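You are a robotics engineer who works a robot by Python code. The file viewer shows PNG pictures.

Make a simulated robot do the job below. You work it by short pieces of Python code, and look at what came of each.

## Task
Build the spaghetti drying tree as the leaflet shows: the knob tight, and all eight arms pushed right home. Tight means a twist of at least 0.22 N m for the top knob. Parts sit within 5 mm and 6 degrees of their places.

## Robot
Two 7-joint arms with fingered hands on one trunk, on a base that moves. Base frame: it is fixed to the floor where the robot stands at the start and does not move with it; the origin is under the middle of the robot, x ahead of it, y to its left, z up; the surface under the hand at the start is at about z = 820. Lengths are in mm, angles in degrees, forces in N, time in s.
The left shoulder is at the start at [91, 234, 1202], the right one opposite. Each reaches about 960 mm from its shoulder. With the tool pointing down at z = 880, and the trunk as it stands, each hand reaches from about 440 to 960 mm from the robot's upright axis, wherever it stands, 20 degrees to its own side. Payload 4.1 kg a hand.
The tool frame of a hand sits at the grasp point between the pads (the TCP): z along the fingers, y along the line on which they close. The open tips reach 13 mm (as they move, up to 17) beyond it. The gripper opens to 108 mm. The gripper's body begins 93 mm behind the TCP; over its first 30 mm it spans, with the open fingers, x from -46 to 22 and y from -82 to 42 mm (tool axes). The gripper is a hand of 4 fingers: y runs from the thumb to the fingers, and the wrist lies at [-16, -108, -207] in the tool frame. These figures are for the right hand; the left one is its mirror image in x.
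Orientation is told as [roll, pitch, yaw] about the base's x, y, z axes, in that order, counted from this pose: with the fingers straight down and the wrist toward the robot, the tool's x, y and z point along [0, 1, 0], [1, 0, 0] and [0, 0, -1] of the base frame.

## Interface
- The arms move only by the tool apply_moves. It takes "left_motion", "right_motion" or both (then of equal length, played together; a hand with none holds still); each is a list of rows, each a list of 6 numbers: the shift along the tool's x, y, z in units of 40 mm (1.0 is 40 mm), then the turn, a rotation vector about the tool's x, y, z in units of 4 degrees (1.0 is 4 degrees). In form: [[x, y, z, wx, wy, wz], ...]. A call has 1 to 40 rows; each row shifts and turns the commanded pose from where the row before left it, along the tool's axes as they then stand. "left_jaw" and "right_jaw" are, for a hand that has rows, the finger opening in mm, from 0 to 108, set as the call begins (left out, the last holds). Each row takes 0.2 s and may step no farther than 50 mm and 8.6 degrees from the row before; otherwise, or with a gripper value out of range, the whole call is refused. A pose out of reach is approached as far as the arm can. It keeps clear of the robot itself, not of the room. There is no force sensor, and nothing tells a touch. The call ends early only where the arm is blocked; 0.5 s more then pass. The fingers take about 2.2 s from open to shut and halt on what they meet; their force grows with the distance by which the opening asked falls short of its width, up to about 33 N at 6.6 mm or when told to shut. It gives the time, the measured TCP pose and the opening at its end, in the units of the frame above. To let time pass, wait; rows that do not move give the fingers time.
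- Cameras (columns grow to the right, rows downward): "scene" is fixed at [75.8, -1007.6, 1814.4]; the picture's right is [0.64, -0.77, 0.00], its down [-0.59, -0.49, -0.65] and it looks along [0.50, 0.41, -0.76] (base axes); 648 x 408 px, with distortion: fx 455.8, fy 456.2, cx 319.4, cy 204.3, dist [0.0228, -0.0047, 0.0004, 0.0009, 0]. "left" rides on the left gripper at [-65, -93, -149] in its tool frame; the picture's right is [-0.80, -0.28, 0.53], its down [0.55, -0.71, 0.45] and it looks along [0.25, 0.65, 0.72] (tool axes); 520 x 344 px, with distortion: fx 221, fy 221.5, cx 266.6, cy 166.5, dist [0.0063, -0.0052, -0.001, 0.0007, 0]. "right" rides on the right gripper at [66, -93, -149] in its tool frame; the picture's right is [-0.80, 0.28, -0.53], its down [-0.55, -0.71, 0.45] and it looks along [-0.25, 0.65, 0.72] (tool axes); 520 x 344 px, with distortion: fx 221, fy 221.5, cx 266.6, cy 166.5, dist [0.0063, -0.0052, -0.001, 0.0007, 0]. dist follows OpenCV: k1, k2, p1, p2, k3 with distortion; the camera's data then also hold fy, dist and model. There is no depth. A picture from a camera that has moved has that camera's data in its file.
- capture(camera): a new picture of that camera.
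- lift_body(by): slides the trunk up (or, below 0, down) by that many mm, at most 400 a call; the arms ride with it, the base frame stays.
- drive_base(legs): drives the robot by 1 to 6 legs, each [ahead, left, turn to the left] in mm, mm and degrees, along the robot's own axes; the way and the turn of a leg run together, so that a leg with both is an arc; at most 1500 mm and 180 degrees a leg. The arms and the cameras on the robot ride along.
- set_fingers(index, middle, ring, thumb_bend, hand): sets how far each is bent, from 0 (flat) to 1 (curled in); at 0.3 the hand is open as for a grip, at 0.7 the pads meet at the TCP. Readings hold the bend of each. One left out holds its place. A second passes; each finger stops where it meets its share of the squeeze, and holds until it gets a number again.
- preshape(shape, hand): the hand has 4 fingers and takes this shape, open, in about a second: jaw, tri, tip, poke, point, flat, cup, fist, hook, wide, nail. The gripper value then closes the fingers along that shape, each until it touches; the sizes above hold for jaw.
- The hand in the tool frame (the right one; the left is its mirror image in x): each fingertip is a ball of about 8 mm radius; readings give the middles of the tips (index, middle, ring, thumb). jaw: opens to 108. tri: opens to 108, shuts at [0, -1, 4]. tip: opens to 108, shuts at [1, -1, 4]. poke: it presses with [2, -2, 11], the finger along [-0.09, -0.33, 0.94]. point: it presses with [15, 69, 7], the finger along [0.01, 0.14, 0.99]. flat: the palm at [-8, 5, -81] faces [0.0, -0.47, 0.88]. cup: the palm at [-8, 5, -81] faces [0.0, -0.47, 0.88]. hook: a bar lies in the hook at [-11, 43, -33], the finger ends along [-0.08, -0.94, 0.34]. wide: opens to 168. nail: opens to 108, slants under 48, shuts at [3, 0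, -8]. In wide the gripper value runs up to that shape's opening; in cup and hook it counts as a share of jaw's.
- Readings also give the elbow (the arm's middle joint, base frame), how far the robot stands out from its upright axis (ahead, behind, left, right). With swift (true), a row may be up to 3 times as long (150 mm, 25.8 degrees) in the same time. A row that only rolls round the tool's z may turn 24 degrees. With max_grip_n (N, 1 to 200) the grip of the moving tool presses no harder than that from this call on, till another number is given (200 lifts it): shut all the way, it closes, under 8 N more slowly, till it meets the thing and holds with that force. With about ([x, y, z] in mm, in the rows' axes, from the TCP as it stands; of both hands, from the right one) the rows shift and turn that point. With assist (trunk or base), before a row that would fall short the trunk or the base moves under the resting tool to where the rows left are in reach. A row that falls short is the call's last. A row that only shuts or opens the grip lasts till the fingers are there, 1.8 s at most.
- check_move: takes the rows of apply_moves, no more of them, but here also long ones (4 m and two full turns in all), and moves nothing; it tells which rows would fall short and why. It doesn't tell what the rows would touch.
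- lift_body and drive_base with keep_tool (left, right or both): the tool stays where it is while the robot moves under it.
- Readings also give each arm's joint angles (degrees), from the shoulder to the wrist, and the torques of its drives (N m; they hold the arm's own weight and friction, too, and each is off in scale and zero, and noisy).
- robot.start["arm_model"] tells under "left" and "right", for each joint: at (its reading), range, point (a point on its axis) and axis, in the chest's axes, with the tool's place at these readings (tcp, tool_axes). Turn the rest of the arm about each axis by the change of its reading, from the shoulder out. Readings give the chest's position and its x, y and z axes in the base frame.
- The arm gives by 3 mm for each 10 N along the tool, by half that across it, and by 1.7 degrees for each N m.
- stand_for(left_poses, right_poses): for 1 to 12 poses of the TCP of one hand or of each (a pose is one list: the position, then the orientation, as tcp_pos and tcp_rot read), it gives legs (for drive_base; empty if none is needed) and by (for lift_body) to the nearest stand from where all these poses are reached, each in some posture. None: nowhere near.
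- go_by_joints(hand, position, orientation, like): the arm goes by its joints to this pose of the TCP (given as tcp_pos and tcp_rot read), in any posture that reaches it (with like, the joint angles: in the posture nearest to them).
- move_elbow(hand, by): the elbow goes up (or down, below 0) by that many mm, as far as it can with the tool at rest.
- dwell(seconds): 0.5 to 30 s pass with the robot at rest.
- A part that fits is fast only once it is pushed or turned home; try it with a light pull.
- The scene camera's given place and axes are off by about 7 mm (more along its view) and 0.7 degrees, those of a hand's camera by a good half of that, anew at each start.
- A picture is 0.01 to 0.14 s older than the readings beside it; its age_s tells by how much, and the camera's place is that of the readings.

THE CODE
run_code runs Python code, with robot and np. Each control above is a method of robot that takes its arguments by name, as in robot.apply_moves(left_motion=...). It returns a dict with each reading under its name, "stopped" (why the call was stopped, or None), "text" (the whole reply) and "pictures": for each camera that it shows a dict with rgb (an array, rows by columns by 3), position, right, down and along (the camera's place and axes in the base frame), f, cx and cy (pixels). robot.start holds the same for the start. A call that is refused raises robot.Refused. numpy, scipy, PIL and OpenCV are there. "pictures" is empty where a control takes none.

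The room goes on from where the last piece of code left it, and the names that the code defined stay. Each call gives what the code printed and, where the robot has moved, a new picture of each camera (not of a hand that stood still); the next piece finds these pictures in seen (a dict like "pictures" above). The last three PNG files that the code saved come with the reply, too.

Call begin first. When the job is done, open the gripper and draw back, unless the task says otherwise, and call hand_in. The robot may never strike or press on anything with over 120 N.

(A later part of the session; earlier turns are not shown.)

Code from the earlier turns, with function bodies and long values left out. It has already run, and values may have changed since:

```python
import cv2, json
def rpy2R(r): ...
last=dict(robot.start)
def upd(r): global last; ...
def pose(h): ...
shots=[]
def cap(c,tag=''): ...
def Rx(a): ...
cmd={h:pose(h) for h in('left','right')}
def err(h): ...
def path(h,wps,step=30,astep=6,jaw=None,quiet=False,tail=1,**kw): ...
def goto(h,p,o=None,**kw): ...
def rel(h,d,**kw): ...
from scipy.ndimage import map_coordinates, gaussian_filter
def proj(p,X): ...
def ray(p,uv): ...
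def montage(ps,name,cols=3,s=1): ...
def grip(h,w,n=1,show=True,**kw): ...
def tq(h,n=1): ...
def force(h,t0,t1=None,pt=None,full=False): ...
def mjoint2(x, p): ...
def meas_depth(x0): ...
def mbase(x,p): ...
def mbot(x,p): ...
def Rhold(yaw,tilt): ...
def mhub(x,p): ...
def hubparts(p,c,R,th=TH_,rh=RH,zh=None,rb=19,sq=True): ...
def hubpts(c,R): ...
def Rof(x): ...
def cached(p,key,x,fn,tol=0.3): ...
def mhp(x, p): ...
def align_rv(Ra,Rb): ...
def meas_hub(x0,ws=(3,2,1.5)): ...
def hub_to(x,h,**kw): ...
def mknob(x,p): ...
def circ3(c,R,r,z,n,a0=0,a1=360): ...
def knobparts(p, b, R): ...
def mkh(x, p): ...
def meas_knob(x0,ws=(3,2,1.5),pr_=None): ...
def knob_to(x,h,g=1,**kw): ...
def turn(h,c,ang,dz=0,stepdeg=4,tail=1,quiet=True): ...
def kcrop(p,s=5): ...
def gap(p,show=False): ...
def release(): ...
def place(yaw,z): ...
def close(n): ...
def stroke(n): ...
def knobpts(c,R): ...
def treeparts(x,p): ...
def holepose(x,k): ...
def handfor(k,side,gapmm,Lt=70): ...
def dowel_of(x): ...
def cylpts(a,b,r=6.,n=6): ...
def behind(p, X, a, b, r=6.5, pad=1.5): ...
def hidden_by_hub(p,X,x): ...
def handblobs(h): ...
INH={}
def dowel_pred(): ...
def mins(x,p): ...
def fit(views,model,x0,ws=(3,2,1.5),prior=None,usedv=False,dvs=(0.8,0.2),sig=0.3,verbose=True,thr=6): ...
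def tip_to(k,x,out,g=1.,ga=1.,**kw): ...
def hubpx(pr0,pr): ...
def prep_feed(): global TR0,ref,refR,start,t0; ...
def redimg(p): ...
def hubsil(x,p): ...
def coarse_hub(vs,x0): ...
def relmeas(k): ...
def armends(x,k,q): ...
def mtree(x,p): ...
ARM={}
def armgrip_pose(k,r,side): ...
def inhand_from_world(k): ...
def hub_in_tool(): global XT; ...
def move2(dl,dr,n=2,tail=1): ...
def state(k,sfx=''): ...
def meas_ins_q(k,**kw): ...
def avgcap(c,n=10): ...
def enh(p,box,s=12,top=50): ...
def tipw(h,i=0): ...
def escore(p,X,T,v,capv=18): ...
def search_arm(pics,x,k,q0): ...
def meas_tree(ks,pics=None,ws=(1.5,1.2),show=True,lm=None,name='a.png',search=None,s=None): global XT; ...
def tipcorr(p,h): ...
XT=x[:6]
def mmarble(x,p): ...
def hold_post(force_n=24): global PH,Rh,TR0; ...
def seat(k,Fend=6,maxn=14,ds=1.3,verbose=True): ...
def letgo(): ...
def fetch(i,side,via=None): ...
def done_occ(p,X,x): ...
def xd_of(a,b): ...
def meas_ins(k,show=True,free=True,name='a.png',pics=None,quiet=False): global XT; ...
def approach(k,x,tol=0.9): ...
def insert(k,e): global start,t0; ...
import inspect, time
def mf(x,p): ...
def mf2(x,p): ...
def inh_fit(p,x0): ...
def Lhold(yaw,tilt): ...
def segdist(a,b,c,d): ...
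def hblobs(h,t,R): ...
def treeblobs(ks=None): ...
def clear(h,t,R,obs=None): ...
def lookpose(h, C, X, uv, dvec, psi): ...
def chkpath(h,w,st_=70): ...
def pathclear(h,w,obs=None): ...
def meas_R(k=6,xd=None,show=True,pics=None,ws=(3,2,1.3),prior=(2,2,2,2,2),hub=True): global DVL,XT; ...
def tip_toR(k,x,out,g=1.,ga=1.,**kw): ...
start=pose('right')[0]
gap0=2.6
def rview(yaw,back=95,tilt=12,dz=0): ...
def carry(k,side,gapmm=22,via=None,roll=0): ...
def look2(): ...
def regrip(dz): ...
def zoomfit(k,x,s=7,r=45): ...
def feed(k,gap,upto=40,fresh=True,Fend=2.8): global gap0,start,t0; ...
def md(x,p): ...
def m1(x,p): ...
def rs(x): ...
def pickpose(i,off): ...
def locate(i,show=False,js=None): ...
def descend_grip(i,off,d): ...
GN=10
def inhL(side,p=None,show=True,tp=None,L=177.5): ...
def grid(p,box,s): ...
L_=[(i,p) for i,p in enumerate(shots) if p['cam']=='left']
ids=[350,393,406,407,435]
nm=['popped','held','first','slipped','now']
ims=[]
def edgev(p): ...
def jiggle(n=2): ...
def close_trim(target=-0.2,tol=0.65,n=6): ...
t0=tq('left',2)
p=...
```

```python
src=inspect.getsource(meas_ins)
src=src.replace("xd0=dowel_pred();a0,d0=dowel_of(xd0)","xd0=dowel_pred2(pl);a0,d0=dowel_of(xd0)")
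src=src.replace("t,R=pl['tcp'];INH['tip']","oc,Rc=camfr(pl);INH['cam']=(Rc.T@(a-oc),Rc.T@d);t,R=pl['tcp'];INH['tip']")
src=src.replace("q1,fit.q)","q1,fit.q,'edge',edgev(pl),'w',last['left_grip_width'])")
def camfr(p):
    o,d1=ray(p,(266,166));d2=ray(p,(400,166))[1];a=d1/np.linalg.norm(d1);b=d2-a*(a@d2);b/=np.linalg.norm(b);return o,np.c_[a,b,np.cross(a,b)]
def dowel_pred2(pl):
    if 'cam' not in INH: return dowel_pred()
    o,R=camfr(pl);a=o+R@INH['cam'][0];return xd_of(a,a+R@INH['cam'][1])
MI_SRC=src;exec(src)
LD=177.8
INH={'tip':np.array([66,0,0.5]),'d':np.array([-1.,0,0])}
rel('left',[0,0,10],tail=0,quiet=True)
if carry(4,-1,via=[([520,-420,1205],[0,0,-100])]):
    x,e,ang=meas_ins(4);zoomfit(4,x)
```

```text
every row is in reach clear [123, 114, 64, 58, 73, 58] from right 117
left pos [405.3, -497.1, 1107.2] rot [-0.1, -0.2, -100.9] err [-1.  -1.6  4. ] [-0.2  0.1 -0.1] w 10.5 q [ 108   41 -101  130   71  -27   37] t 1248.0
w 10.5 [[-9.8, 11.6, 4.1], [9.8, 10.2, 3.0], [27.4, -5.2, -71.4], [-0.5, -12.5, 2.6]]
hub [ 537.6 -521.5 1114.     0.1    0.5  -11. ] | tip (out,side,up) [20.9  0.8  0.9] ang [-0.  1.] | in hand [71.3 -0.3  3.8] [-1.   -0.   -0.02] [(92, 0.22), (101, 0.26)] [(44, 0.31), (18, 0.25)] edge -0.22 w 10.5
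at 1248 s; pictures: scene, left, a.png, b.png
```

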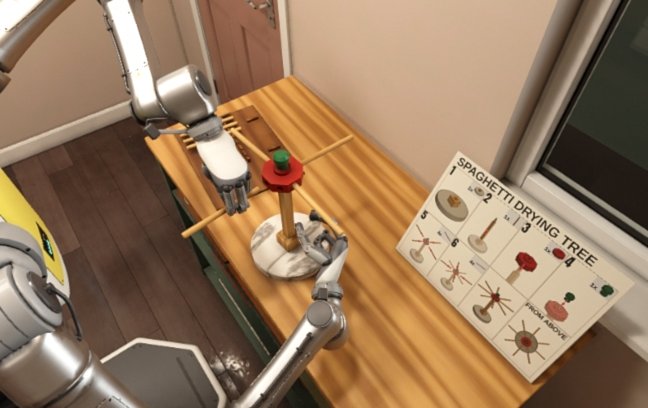

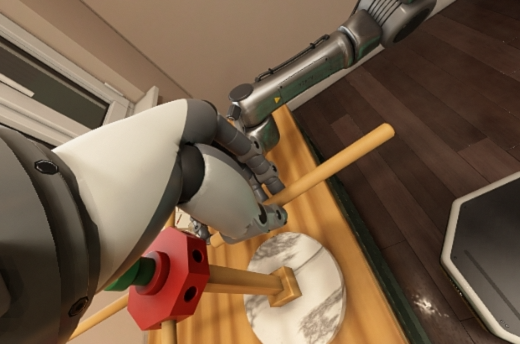

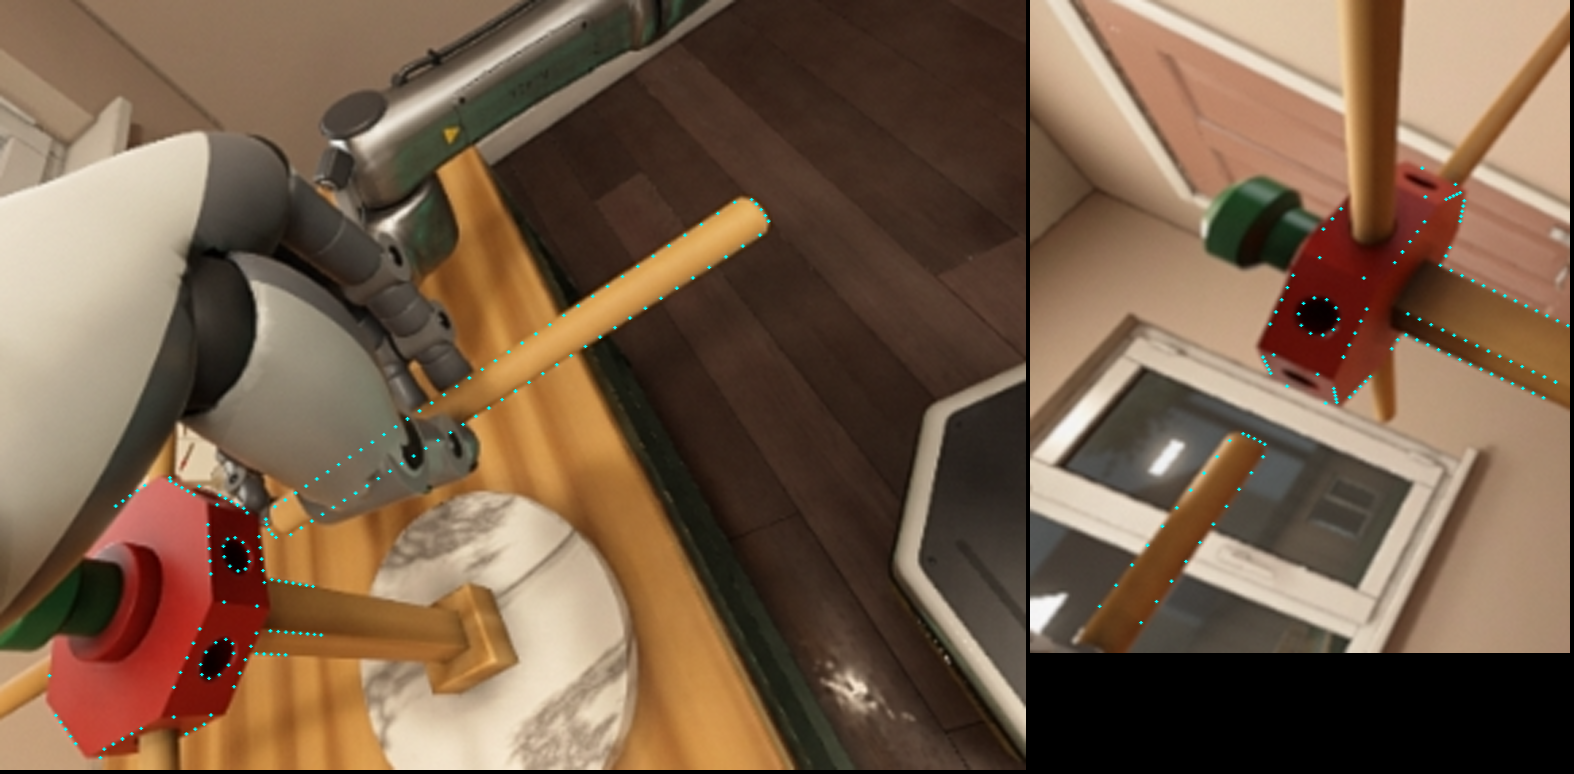

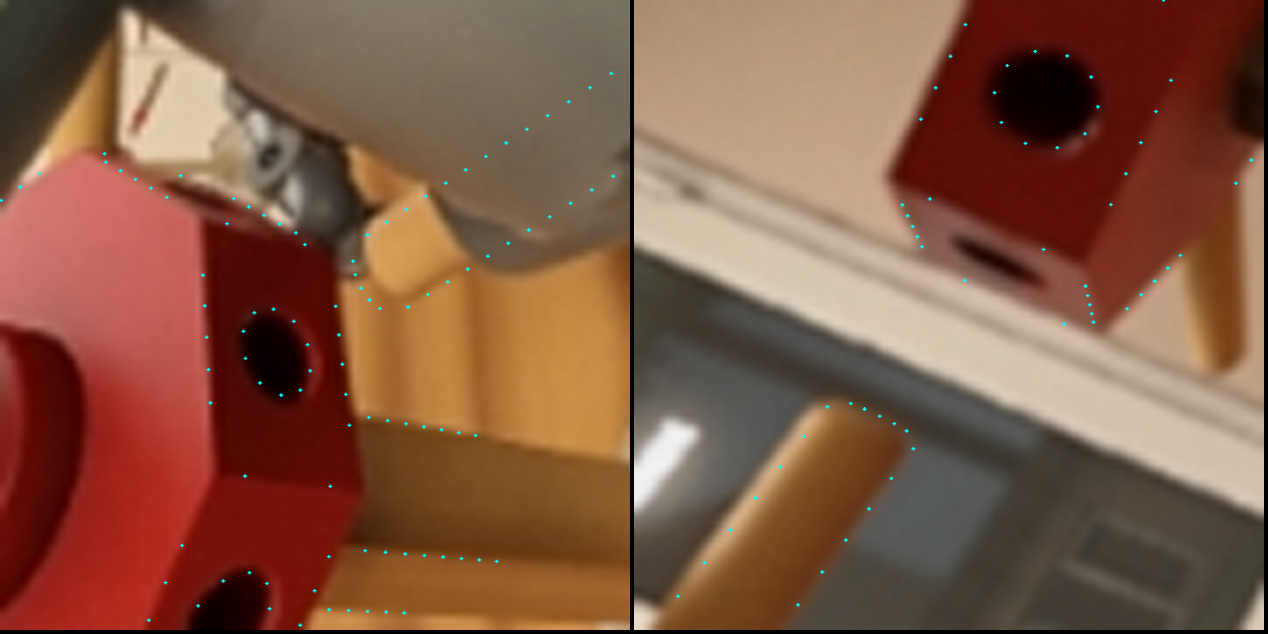

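```python
def knobuv(p):
    im=p['rgb'].astype(np.float32);g=np.clip((im[...,1]-np.maximum(im[...,0],im[...,2])*1.05)/(im[...,1]+15)*5,0,1);c=proj(p,XT[:3]+[0,0,30])[0];V,U=np.mgrid[:344,:520];g*=np.hypot(U-c[0],V-c[1])<40
    return np.array([(U*g).sum(),(V*g).sum()])/g.sum()
print([knobuv(cap('right')).round(2) for i in range(3)])
x,e,ang=approach(4,x,tol=0.7);zoomfit(4,x,s=9,r=35)
```

```text
[array([112.27, 183.99]), array([112.27, 184.03]), array([112.29, 184.01])]
hub [ 534.4 -520.1 1115.4    0.1    0.5  -11. ] | tip (out,side,up) [ 8.8  0.2 -1. ] ang [0. 0.] | in hand [67.7 -1.1  2.4] [-1.   -0.01 -0.02] [(71, 0.18), (99, 0.29)] [(38, 0.32), (14, 0.56)] edge -0.22 w 10.5
hub [ 535.3 -520.1 1114.     0.2    0.5  -10.9] | tip (out,side,up) [ 2.5 -0.4  1. ] ang [-0.7 -0.3] | in hand [69.9 -2.2  3.2] [-1.   -0.01 -0.02] [(64, 0.21), (99, 0.29)] [(35, 0.16), (11, 0.24)] edge 0.01 w 9.4
hub [ 535.7 -519.5 1115.8    0.3    0.5  -10.9] | tip (out,side,up) [ 3.1 -0.6  0.5] ang [-0.6 -0.1] | in hand [69.1 -2.6  0. ] [-1.   -0.01 -0.02] [(64, 0.17), (98, 0.28)] [(37, 0.29), (14, 0.46)] edge -0.01 w 10.0
hub [ 535.6 -520.3 1115.9    0.2    0.5  -10.7] | tip (out,side,up) [ 3.1  0.5 -0.1] ang [-0.6 -0.1] | in hand [69.8 -1.   0.5] [-1.   -0.01 -0.02] [(66, 0.17), (99, 0.25)] [(37, 0.24), (15, 0.59)] edge -0.01 w 10.0
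at 1253 s; pictures: scene, left, a.png, b.png
```

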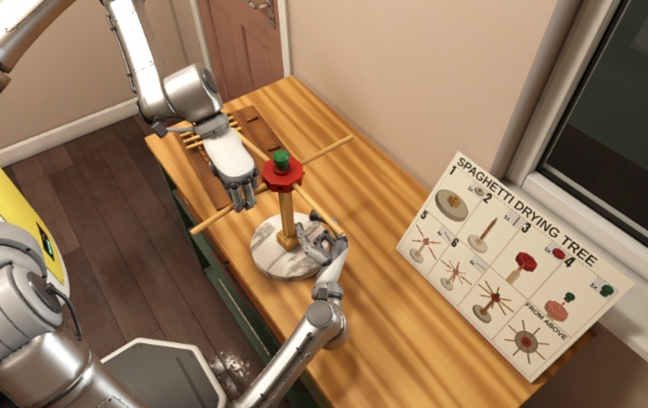

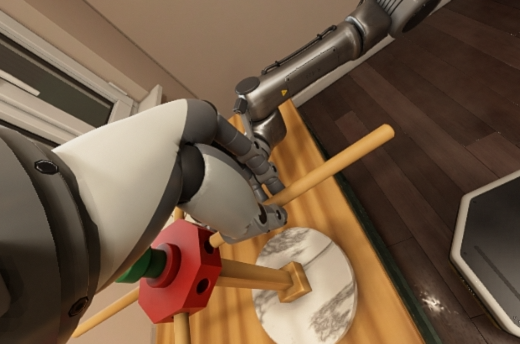

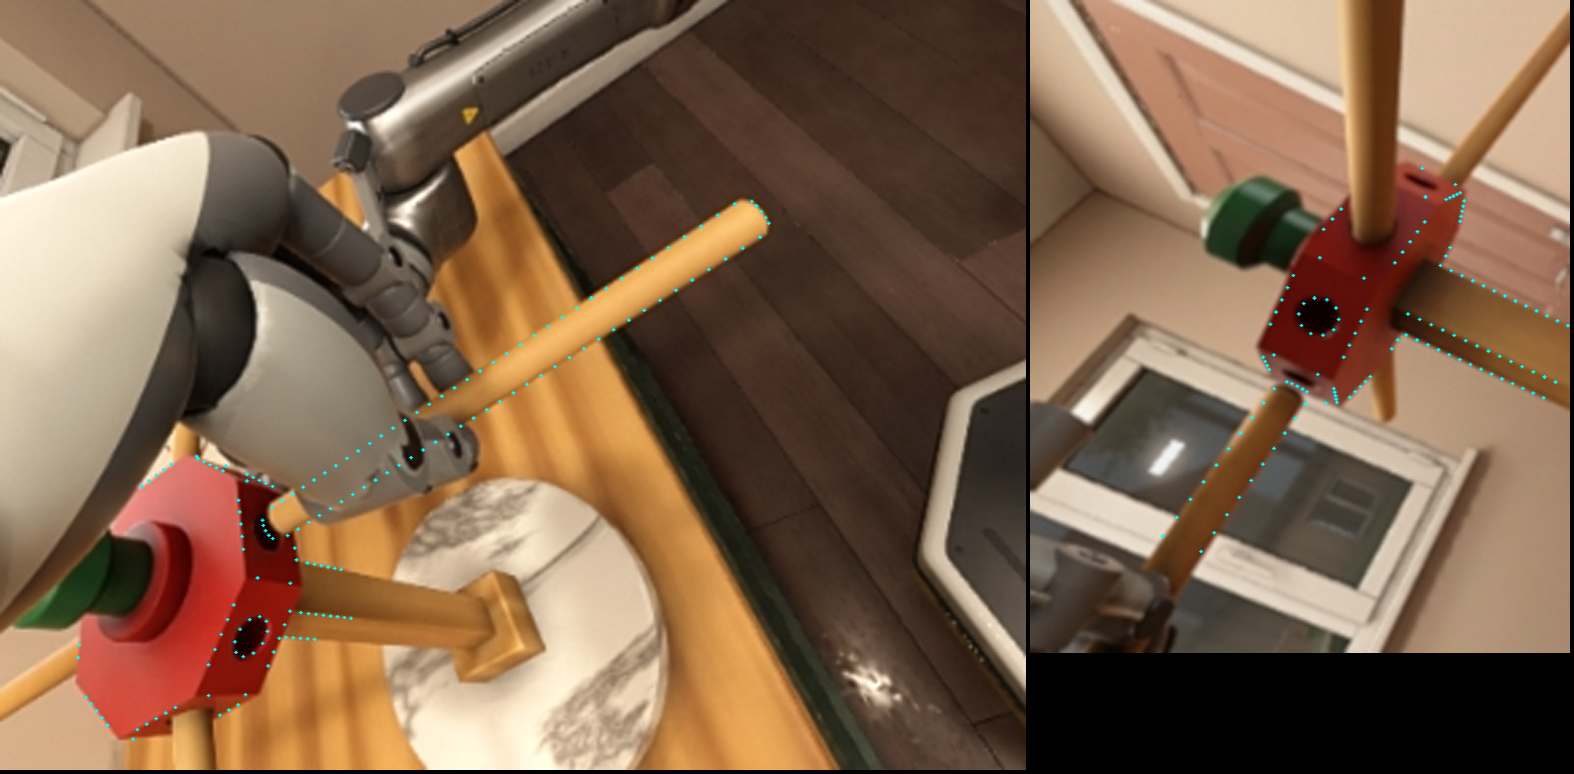

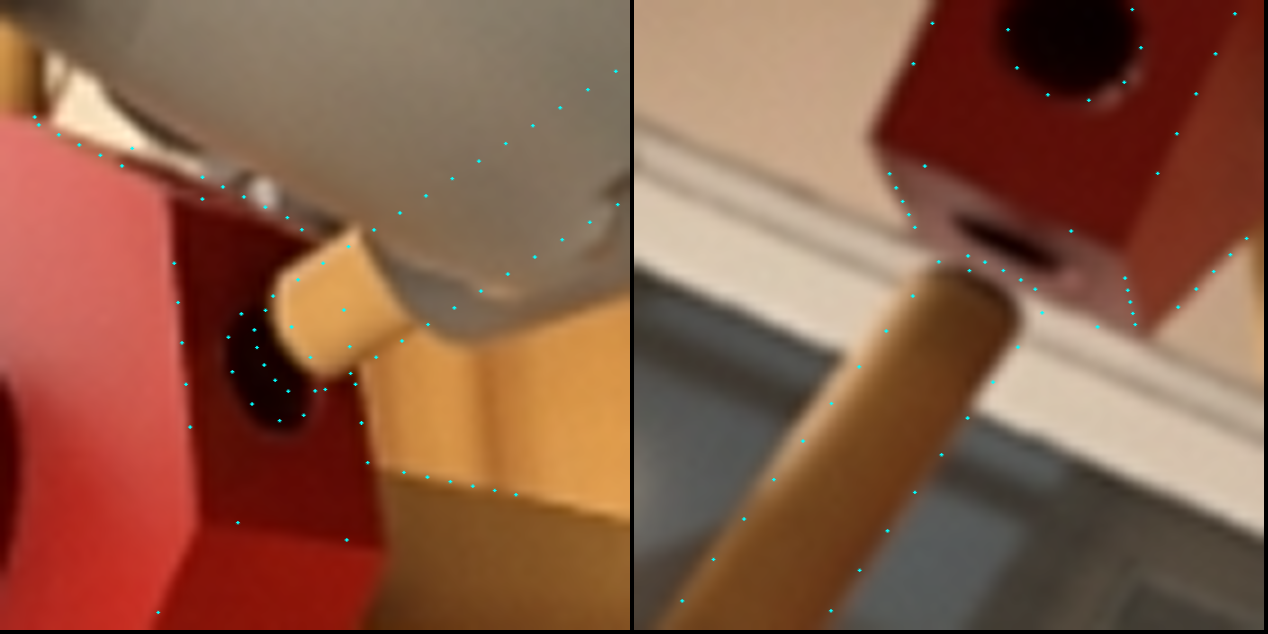

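```python
def nudge(k,out,side,up_,step=1.5):
    h,n,up=holepose(XT,k);rel('left',n*out+np.cross(up,n)*side+up*up_,step=step,tail=2,quiet=True)
def zoomraw(k,s=12,r=26,n_=3):
    pl,pr=avgcap('left',n_),avgcap('right',n_);h,n,up=holepose(XT,k);ims=[]
    for p in(pl,pr):
        c=proj(p,h+n*4)[0].astype(int);ims.append(grid(p,(max(0,c[0]-r),max(0,c[1]-r),min(520,c[0]+r),min(344,c[1]+r)),s))
    montage(ims,'b.png',2);print('knob',knobuv(pr).round(2),'edge',edgev(pl));return pl,pr
nudge(4,-3,-1.2,-0.6)
pl,pr=zoomraw(4);x,e,ang=meas_ins(4,free=False,show=False,pics=(pl,pr))
```

```text
knob [112.26 183.87] edge -0.01
hub [ 535.7 -520.1 1115.     0.3    0.5  -10.9] | tip (out,side,up) [ 0.2 -0.9 -0.7] ang [-0.5  0.1] | in hand [70.3 -1.   2. ] [-1.   -0.01 -0.03] [(66, 0.19), (96, 0.29)] [(36, 0.26), (14, 0.46)] edge -0.01 w 10.0
at 1255 s; pictures: scene, left, b.png
```

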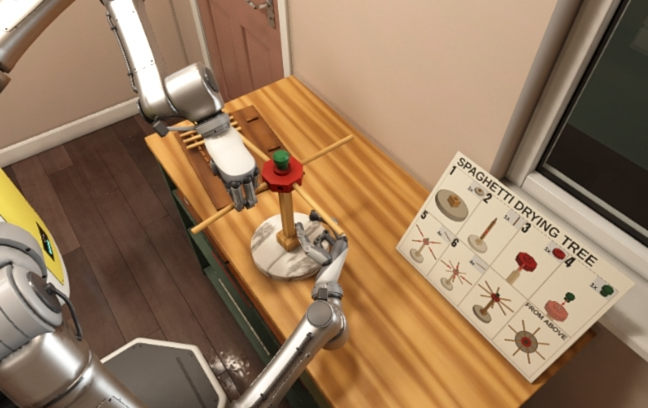

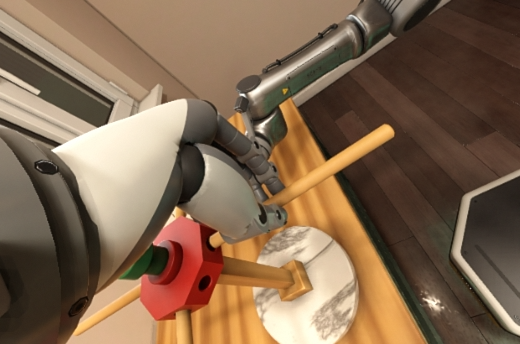

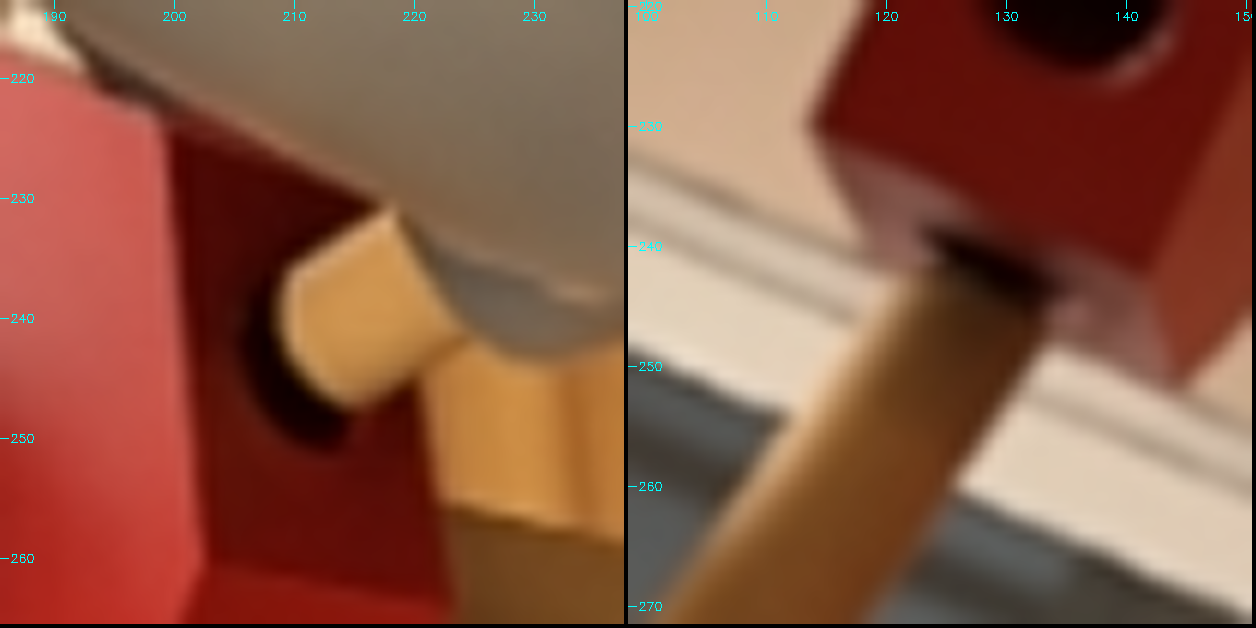

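```python
def feed(k,gap,upto=40,fresh=True,Fend=2.8):
    global t0,start,gap0,K0,E0,trav
    h,n,up=holepose(XT,k);B=np.array([n,np.cross(up,n),up]);out=[]
    if fresh: t0=tq('left',4);start=pose('left')[0];gap0=gap;K0=knobuv(cap('right'));E0=edgev(cap('left'));trav=0
    dep=trav-gap0;F=B@force('left',t0);why='steps'
    for i in range(34):
        ds=1.5 if dep<5 else 3.5 if dep<18 else 2 if (dep<23 and F[0]>-1.2) else 1.1
        lat=-0.15*np.clip(F[1],-5,5)*B[1]*(abs(F[1])>2)-0.2*np.clip(F[2],-5,5)*B[2]*(abs(F[2])>2.3)
        rel('left',-n*ds+lat*(dep>5),step=1.5 if ds<=2 else 1.8,tail=1,quiet=True);trav+=ds;dep=trav-gap0
        T=[last['left_joint torques']];ev=edgev(cap('left'));T.append(last['left_joint torques']);kn=knobuv(cap('right'))-K0;T.append(last['left_joint torques']);del shots[-2:]
        F=B@force('left',t0,np.mean(T,0))
        out.append('%.1f F %.1f %.1f %.1f w %.1f edge %.1f knob %.1f %.1f'%(dep,*F,last['left_grip_width'],ev,*kn))
        if F[0]<-Fend: why='force';break
        if np.abs(F[1:]).max()>6: why='side force';break
        if dep>upto: why='upto';break
        if last['left_grip_width']<6.5 or (dep<14 and abs(ev-E0)>1.2): why='grip';break
        if dep<7 and np.linalg.norm(kn)>2.2: why='hub pushed';break
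    print('\n'.join(out),why);return dep,why
dep,why=feed(4,2.7);pl,pr=look2()
```

```text
-1.2 F 0.6 0.2 -0.7 w 10.5 edge 0.0 knob 0.0 0.0
0.3 F 0.6 -0.9 0.6 w 10.5 edge 0.0 knob 0.1 0.2
1.8 F 0.5 -0.8 0.9 w 10.5 edge 0.0 knob 0.2 -0.2
3.3 F 0.6 -1.6 1.5 w 10.5 edge 0.0 knob 0.9 -1.3
4.8 F 0.2 0.6 -1.1 w 10.4 edge 0.0 knob 1.1 -0.9
6.3 F -0.4 0.2 -0.2 w 10.4 edge 0.0 knob 1.5 -1.5
9.8 F -0.1 -0.6 0.9 w 10.4 edge 0.0 knob 1.5 -1.7
13.3 F 0.5 -0.9 1.3 w 10.4 edge 0.0 knob 1.9 -2.7
16.8 F -0.3 -0.6 0.6 w 10.4 edge 0.0 knob 2.8 -3.4
20.3 F -4.8 -0.4 -1.8 w 10.4 edge -0.0 knob 4.0 -4.3 force
at 1266 s; pictures: scene, left, a.png
```

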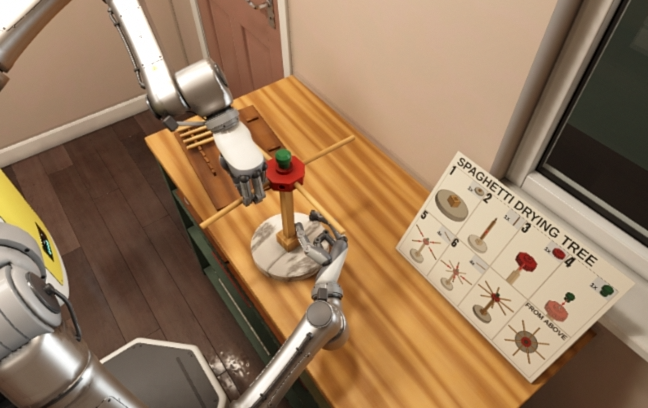

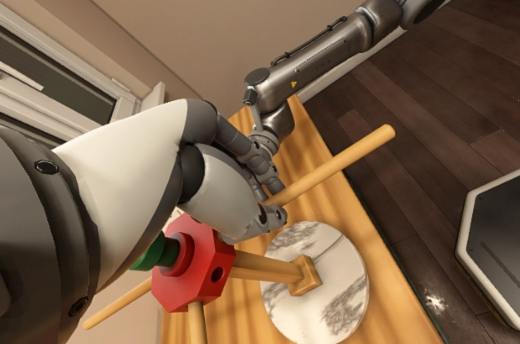

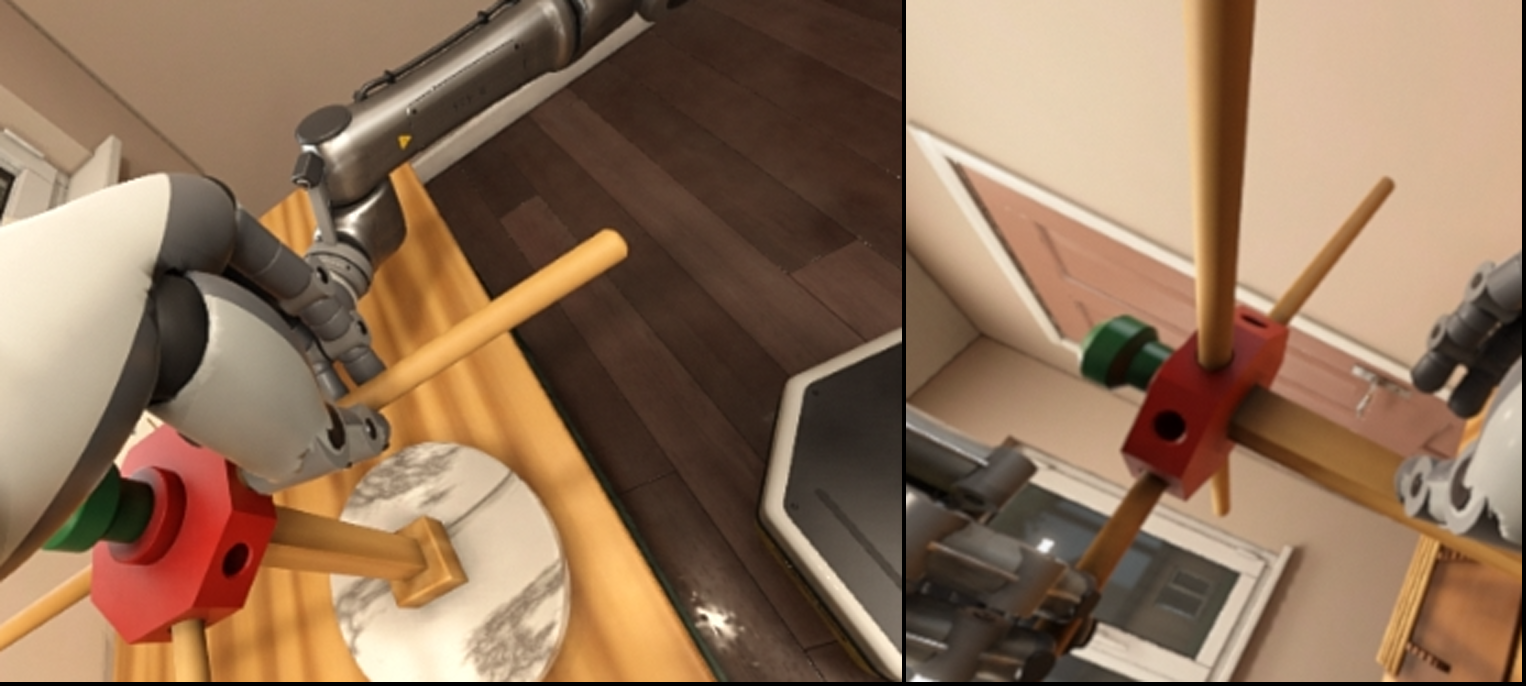

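```python
nudge(4,1.5,0,0);trav-=1.5
h,n,up=holepose(XT,4);B=np.array([n,np.cross(up,n),up]);print(B@force('left',t0,tq('left',4)))
x,e,ang=meas_ins(4,free=False)
```

```text
[-1.73 -0.44 -1.23]
hub [ 539.5 -521.5 1114.9    0.4    1.4  -10.7] | tip (out,side,up) [-15.9  -1.9  -0.3] ang [-0.6 -0.7] | in hand [69.  -2.5  3.2] [-1.   -0.01 -0.03] [(56, 0.23), (99, 0.31)] [(39, 0.26), (8, 0.34)] edge -0.01 w 10.4
at 1267 s; pictures: scene, a.png
```

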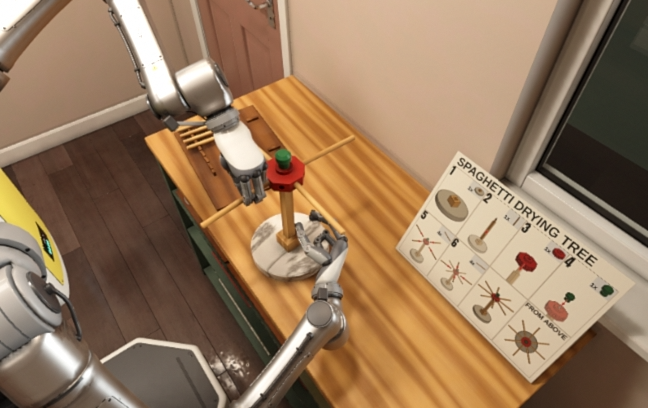

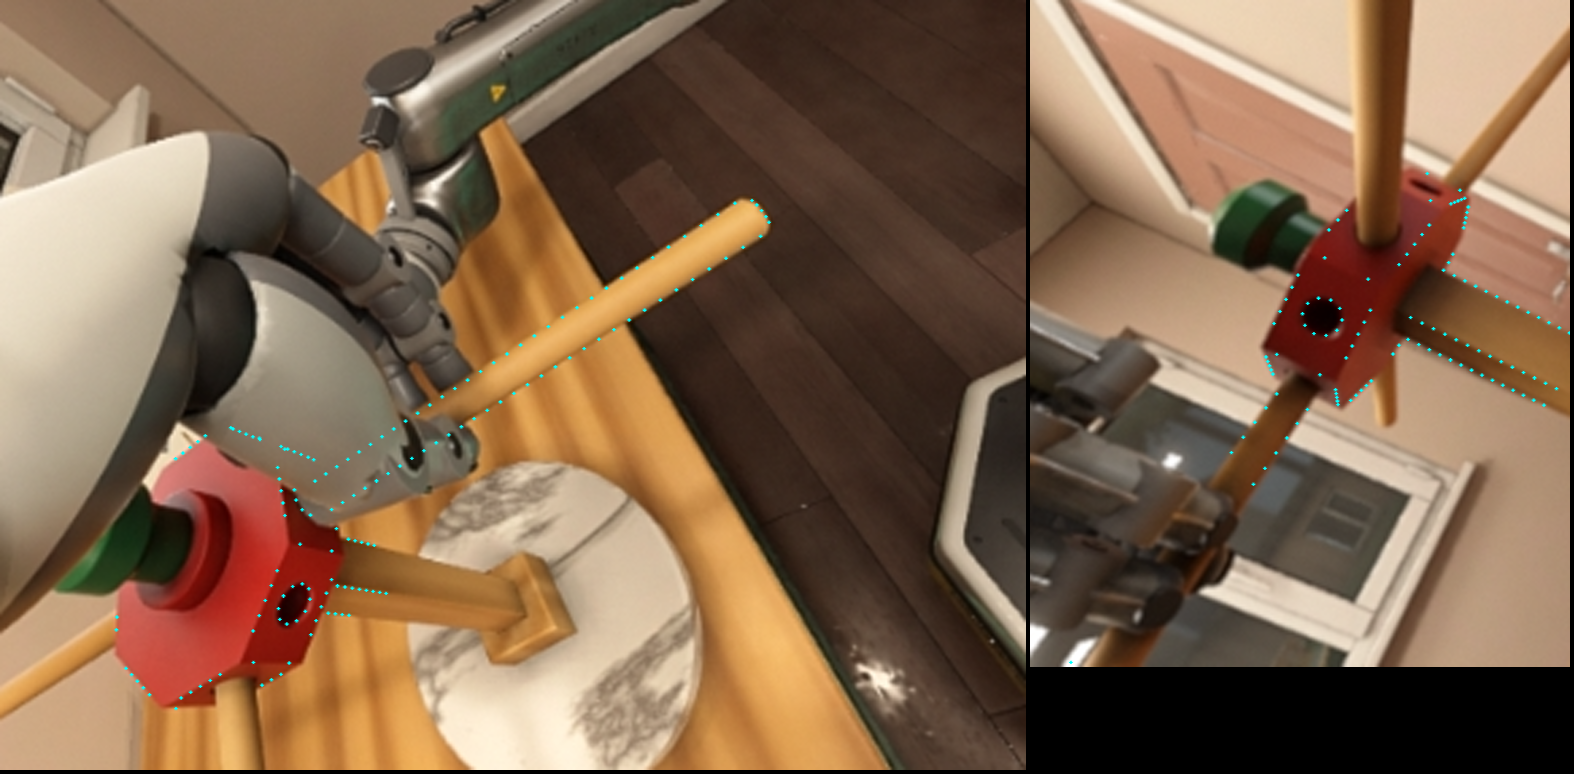

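```python
def probe(k,moves,Fmax=4.5):
    global trav
    h,n,up=holepose(XT,k);B=np.array([n,np.cross(up,n),up])
    for m in moves:
        rel('left',B.T@np.array(m,float),step=1.5,tail=1,quiet=True);trav-=m[0]
        T=[last['left_joint torques']];ev=edgev(cap('left'));T.append(last['left_joint torques']);kn=knobuv(cap('right'))-K0;T.append(last['left_joint torques']);del shots[-2:]
        F=B@force('left',t0,np.mean(T,0));print(m,'%.1f F %.1f %.1f %.1f w %.1f edge %.1f knob %.1f %.1f'%(trav-gap0,*F,last['left_grip_width'],ev,*kn))
        if F[0]<-Fmax or np.abs(F[1:]).max()>6 or last['left_grip_width']<6.5: break
    return F
F=probe(4,[(0,0,1.3)]+[(-1.2,0,0)]*12)
```

```text
(0, 0, 1.3) 18.8 F -0.9 0.3 -0.4 w 10.2 edge 0.0 knob 2.8 -3.6
(-1.2, 0, 0) 20.0 F -0.1 -0.5 -0.2 w 10.2 edge 0.0 knob 2.7 -3.7
(-1.2, 0, 0) 21.2 F -1.9 0.4 -1.5 w 10.2 edge -0.0 knob 3.3 -4.1
(-1.2, 0, 0) 22.4 F -1.4 0.2 -0.8 w 10.2 edge -0.0 knob 3.3 -4.2
(-1.2, 0, 0) 23.6 F -2.4 -0.4 -1.0 w 10.2 edge -0.2 knob 3.7 -4.3
(-1.2, 0, 0) 24.8 F -3.8 -1.1 0.2 w 10.2 edge -0.2 knob 3.8 -4.9
(-1.2, 0, 0) 26.0 F -4.2 0.2 -2.3 w 10.2 edge -0.2 knob 3.9 -4.6
(-1.2, 0, 0) 27.2 F -6.6 -0.4 -1.3 w 10.2 edge -0.2 knob 4.3 -5.0
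at 1274 s; pictures: scene, left
```

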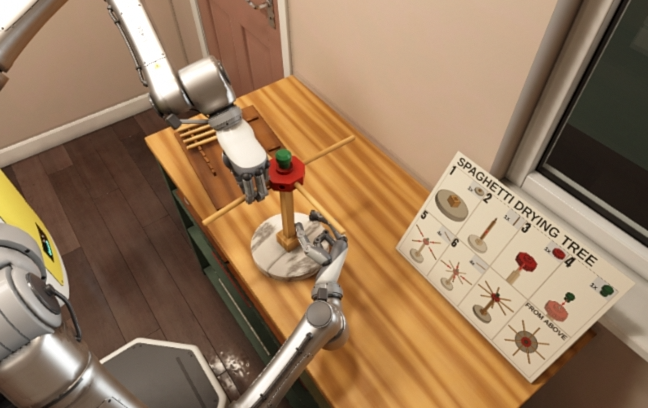

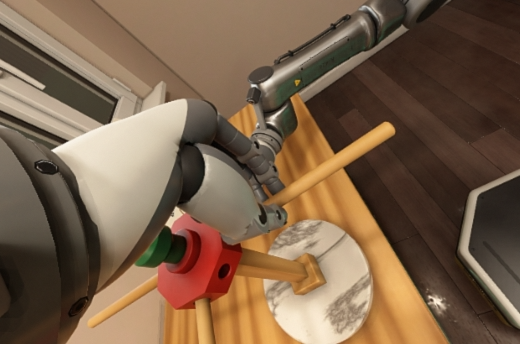

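```python
F=probe(4,[(1.5,0,0.6),(0,0,0.6)],Fmax=9)
F=probe(4,[(-1.1,0,0)]*8,Fmax=3.5)
x,e,ang=meas_ins(4,free=False)
```

```text
(1.5, 0, 0.6) 25.7 F -5.0 -0.7 -1.1 w 10.2 edge -0.2 knob 4.0 -4.8
(0, 0, 0.6) 25.7 F -0.2 -1.2 0.5 w 10.2 edge -0.2 knob 3.3 -4.6
(-1.1, 0, 0) 26.8 F -3.0 0.3 -2.2 w 10.2 edge -0.2 knob 3.6 -4.8
(-1.1, 0, 0) 27.9 F -3.8 0.2 -1.8 w 10.2 edge -0.2 knob 3.7 -4.9
hub [ 540.5 -520.8 1115.2    0.6    1.5  -10.7] | tip (out,side,up) [-23.2  -2.1   0.4] ang [-0.1 -0.2] | in hand [68.7 -3.3  3.1] [-1.    0.   -0.04] [(52, 0.22), (97, 0.23)] [(38, 0.24), (9, 0.29)] edge -0.25 w 10.2
at 1278 s; pictures: scene, a.png
```

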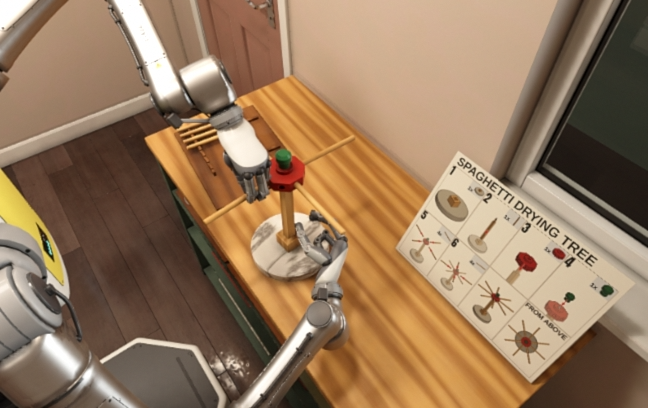

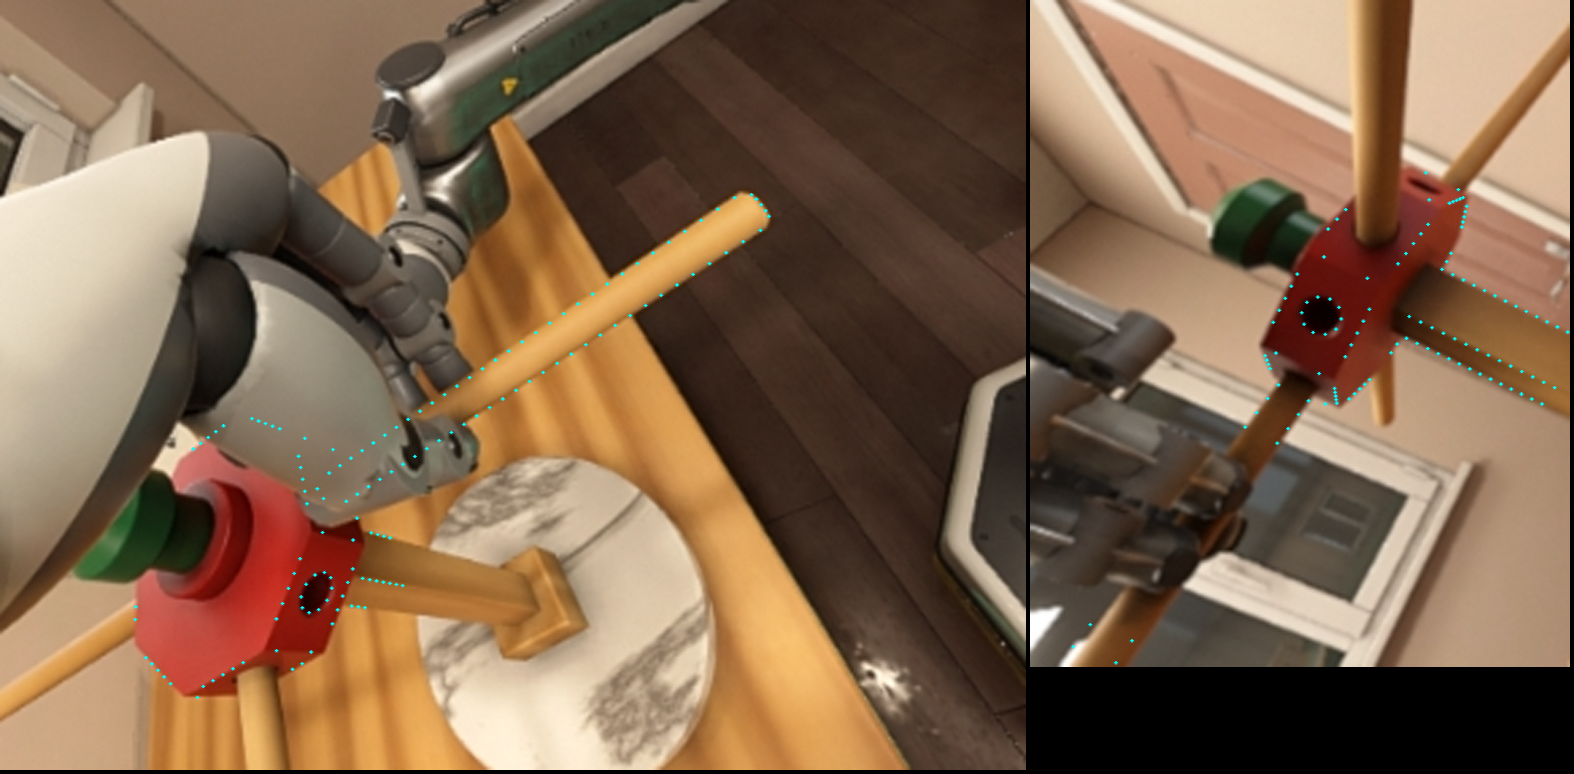

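```python
nudge(4,1.0,0,0)
letgo();DONE=[2,6,0,4];ARM[4]=np.array([22,0,-1.5])
rel('left',[0,0,30],tail=2,quiet=True)
goto('left',[560,-400,1270],[0,0,-80],tail=2)
x=meas_tree(DONE)
```

```text
left pos [557.8, -400.3, 1274.0] rot [0.0, -0.3, -80.2] err [-2.2 -0.3  4. ] [-0.3 -0.1 -0.2] w 29.3 q [119  62 -94 117 115 -41  10] t 1286.0
hub [ 534.2 -520.3 1114.9   -0.1    0.4  -11. ] [(203, 0.25), (185, 0.1)]
  arm 2 depth, side deg, up deg [22.4  0.8 -1.8] sd [0.2 0.1 0.2]
  arm 6 depth, side deg, up deg [24.3 -1.4 -2.4] sd [0.5 0.1 0.1]
  arm 0 depth, side deg, up deg [26.  -2.3 -1.7] sd [1.5 0.5 0.2]
  arm 4 depth, side deg, up deg [22.2  1.6 -3. ] sd [0.2 0.2 0.2]
at 1286 s; pictures: scene, left, a.png
```

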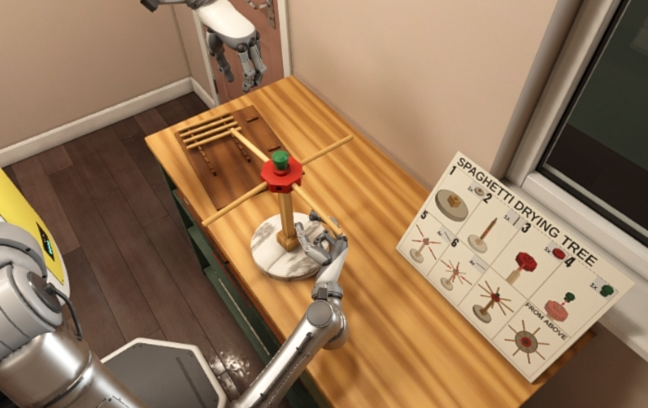

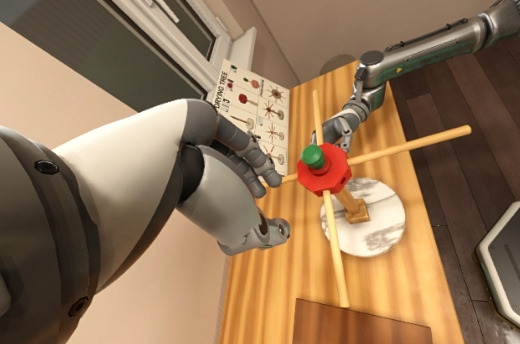

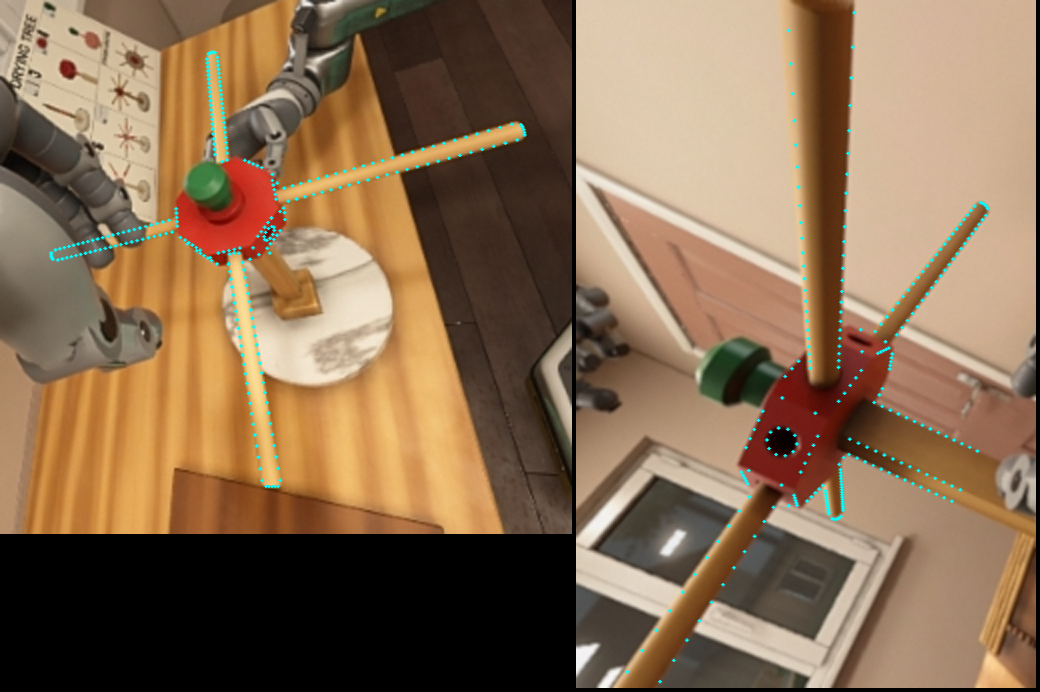

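```python
ARM[0]=np.array([23.5,-1.5,-1.7])
for k,side in((1,1),(3,1),(3,-1),(5,-1),(7,1),(7,-1)):
  for roll in(0,15,-15):
    h,n,up=holepose(XT,k);R=rpy2R([0,0,XT[5]+45*k-90*side])@Rx(roll);P=h+n*(22+69)
    w=[([665,-230,1205],[0,0,-85]),([600,-400,1205],[0,0,-85]),(np.r_[(P+n*8)[:2],1205],R),(P+n*8+[0,0,30],None),(P,R),(P-n*50,R)]
    ok,c=chkpath('left',w);print(k,side,roll,'z',R[:,2].round(2),c[:150],pathclear('left',w)[2:])
    if ok: break
```

```text
1 1 0 z [ 0.  0. -1.] every row is in reach [86, 65, 52, 17]
3 1 0 z [ 0.  0. -1.] every row is in reach [79, 66, 52, 17]
3 -1 0 z [ 0.  0. -1.] every row is in reach [76, 65, 51, 17]
5 -1 0 z [ 0.  0. -1.] every row is in reach [23, 66, 51, 17]
7 1 0 z [ 0.  0. -1.] left hand would fall short: row 12, 13, 14, 15 (row 12: the arm is stretched; short by 32.0 mm and 8.0 degrees; another posture of the arm reaches the [47, 65, 51, 17]
7 1 15 z [ 0.21  0.14 -0.97] left hand would fall short: row 12, 13, 14, 15 (row 12: the arm is stretched; short by 26.0 mm and 6.0 degrees; another posture of the arm reaches the [45, 63, 46, 12]
7 1 -15 z [-0.21 -0.14 -0.97] left hand would fall short: row 12, 13, 14, 15 (row 12: the arm is stretched; short by 38.0 mm and 10.0 degrees; another posture of the arm reaches th [48, 65, 47, 14]
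7 -1 0 z [ 0.  0. -1.] every row is in reach [44, 65, 51, 17]
at 1286 s; pictures: scene
```

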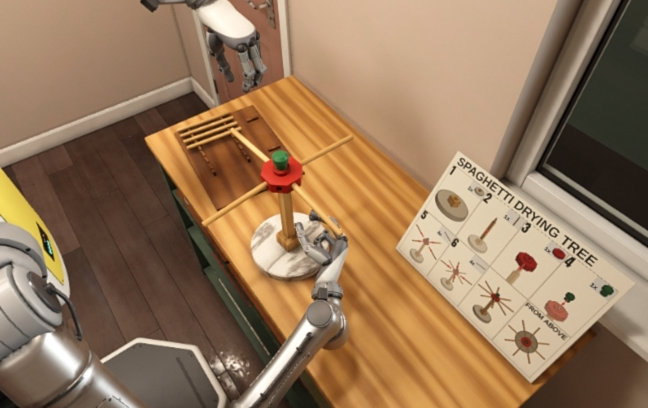

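```python
ZG=851.0
def descend_grip(i,off,d):
    P,R=pickpose(i,off);P=P+d
    grip('left',22,2,show=False);ty=last['left_fingertips'][3][1];sh=-ty-15.5
    goto('left',P+R[:,1]*sh+[0,0,16],R,step=8,tail=1,quiet=True);e=err('left')[0];t0=tq('left',2)
    goto('left',P+R[:,1]*sh-0.6*e,R,step=4,tail=1,quiet=True);F=force('left',t0)
    print('down: off in tool',(R.T@(pose('left')[0]-P)).round(1),'sh',round(sh,1),'F',F.round(1))
    if F[2]<-6: return False
    goto('left',cmd['left'][0]-R[:,1]*(R[:,1]@(pose('left')[0]-P))*0.8-[0,0,0.6*(pose('left')[0][2]-ZG)],R,step=1.5,jaw=14,tail=1,quiet=True,max_grip_n=8)
    print('  trim',(R.T@(pose('left')[0]-P)).round(1))
    if not close_trim(): return False
    rel('left',[0,0,25],step=5,tail=1,quiet=True);p=avgcap('left',2);print('lifted',last['left_grip_width'],edgev(p));return True
def fetch(i,side,via=None):
    global INH
    off=-20*side;P_,R_=pickpose(i,off);grip('left',26,1,show=False)
    w=(via or [])+[([650,-270,1200],[0,0,-80]),(P_+[0,0,170],R_),(P_+[0,0,31]+R_[:,1]*4,None)]
    ok,c=chkpath('left',w);print(c,pathclear('left',w))
    if not ok: return False
    path('left',w,step=28,astep=6,tail=2)
    d=locate(i,True);INH={'tip':np.array([-69.*side,0,1]),'d':np.array([1.*side,0,0])};return descend_grip(i,off,d)
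ok=fetch(4,1);print(ok)
```

```text
every row is in reach [105, 103, 208]
left pos [659.2, -71.3, 885.1] rot [0.1, -0.1, -110.8] err [-0.6 -1.8  3.1] [-0.1 -0.1 -0.2] w 26.8 q [ 66  69 -88  84 135 -56 -91] t 1292.8
dowel 4 offset [2.5 0.2 1.1 0. ] [(97, 0.21)]
down: off in tool [-1.2  2.4 -1.1] sh 0.3 F [0.4 1.5 1.2]
  trim [ 0.2 -0.5 -1.1]
  closed at z 852.6 edge 0.51 w 10.8
  closed at z 851.6 edge 0.75 w 5.6
  closed at z 850.3 edge -0.49 w 8.3
lifted 7.8 -0.98
True
at 1308 s; pictures: scene, left, b.png
```

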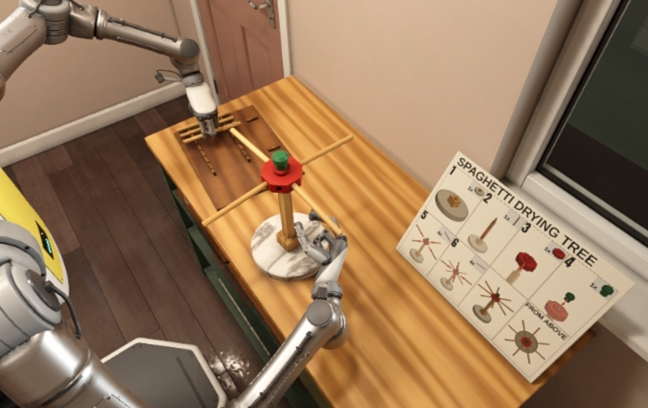

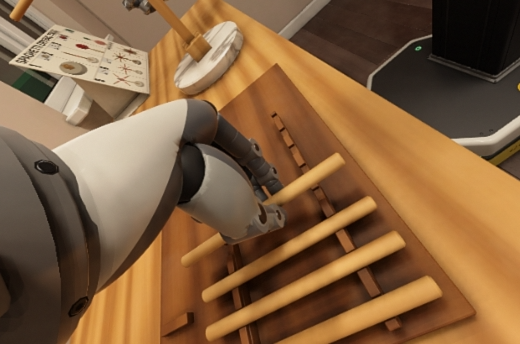

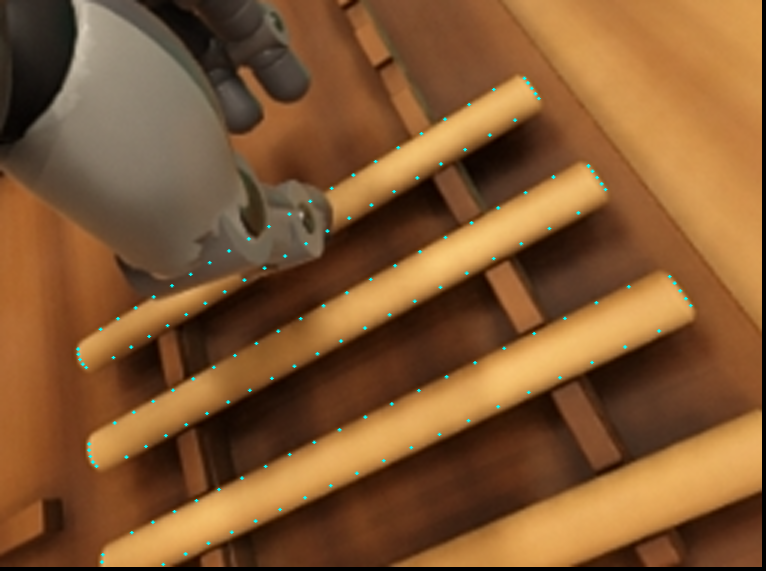

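```python
A_=[p for p in shots[-8:] if p['cam']=='left' and 'avg' in p][-4:];print(last['left_fingertips'],last['left_bend'])
ims=[]
for p,n_ in zip([shots[393],shots[407]]+A_,['held','slipped','try1','try2','try3','lifted']):
    im=grid(p,(245,160,305,230),8);cv2.putText(im,n_,(300,540),0,1,(255,255,255),2);ims.append(im)
montage(ims,'a.png',3)
```

```text
[[-9.8, 10.4, 4.0], [8.8, 11.4, 4.4], [27.2, -4.9, -70.9], [0.3, -12.7, 3.3]] [0.68, 0.68, 1.0, 0.67]
at 1308 s; pictures: a.png
```

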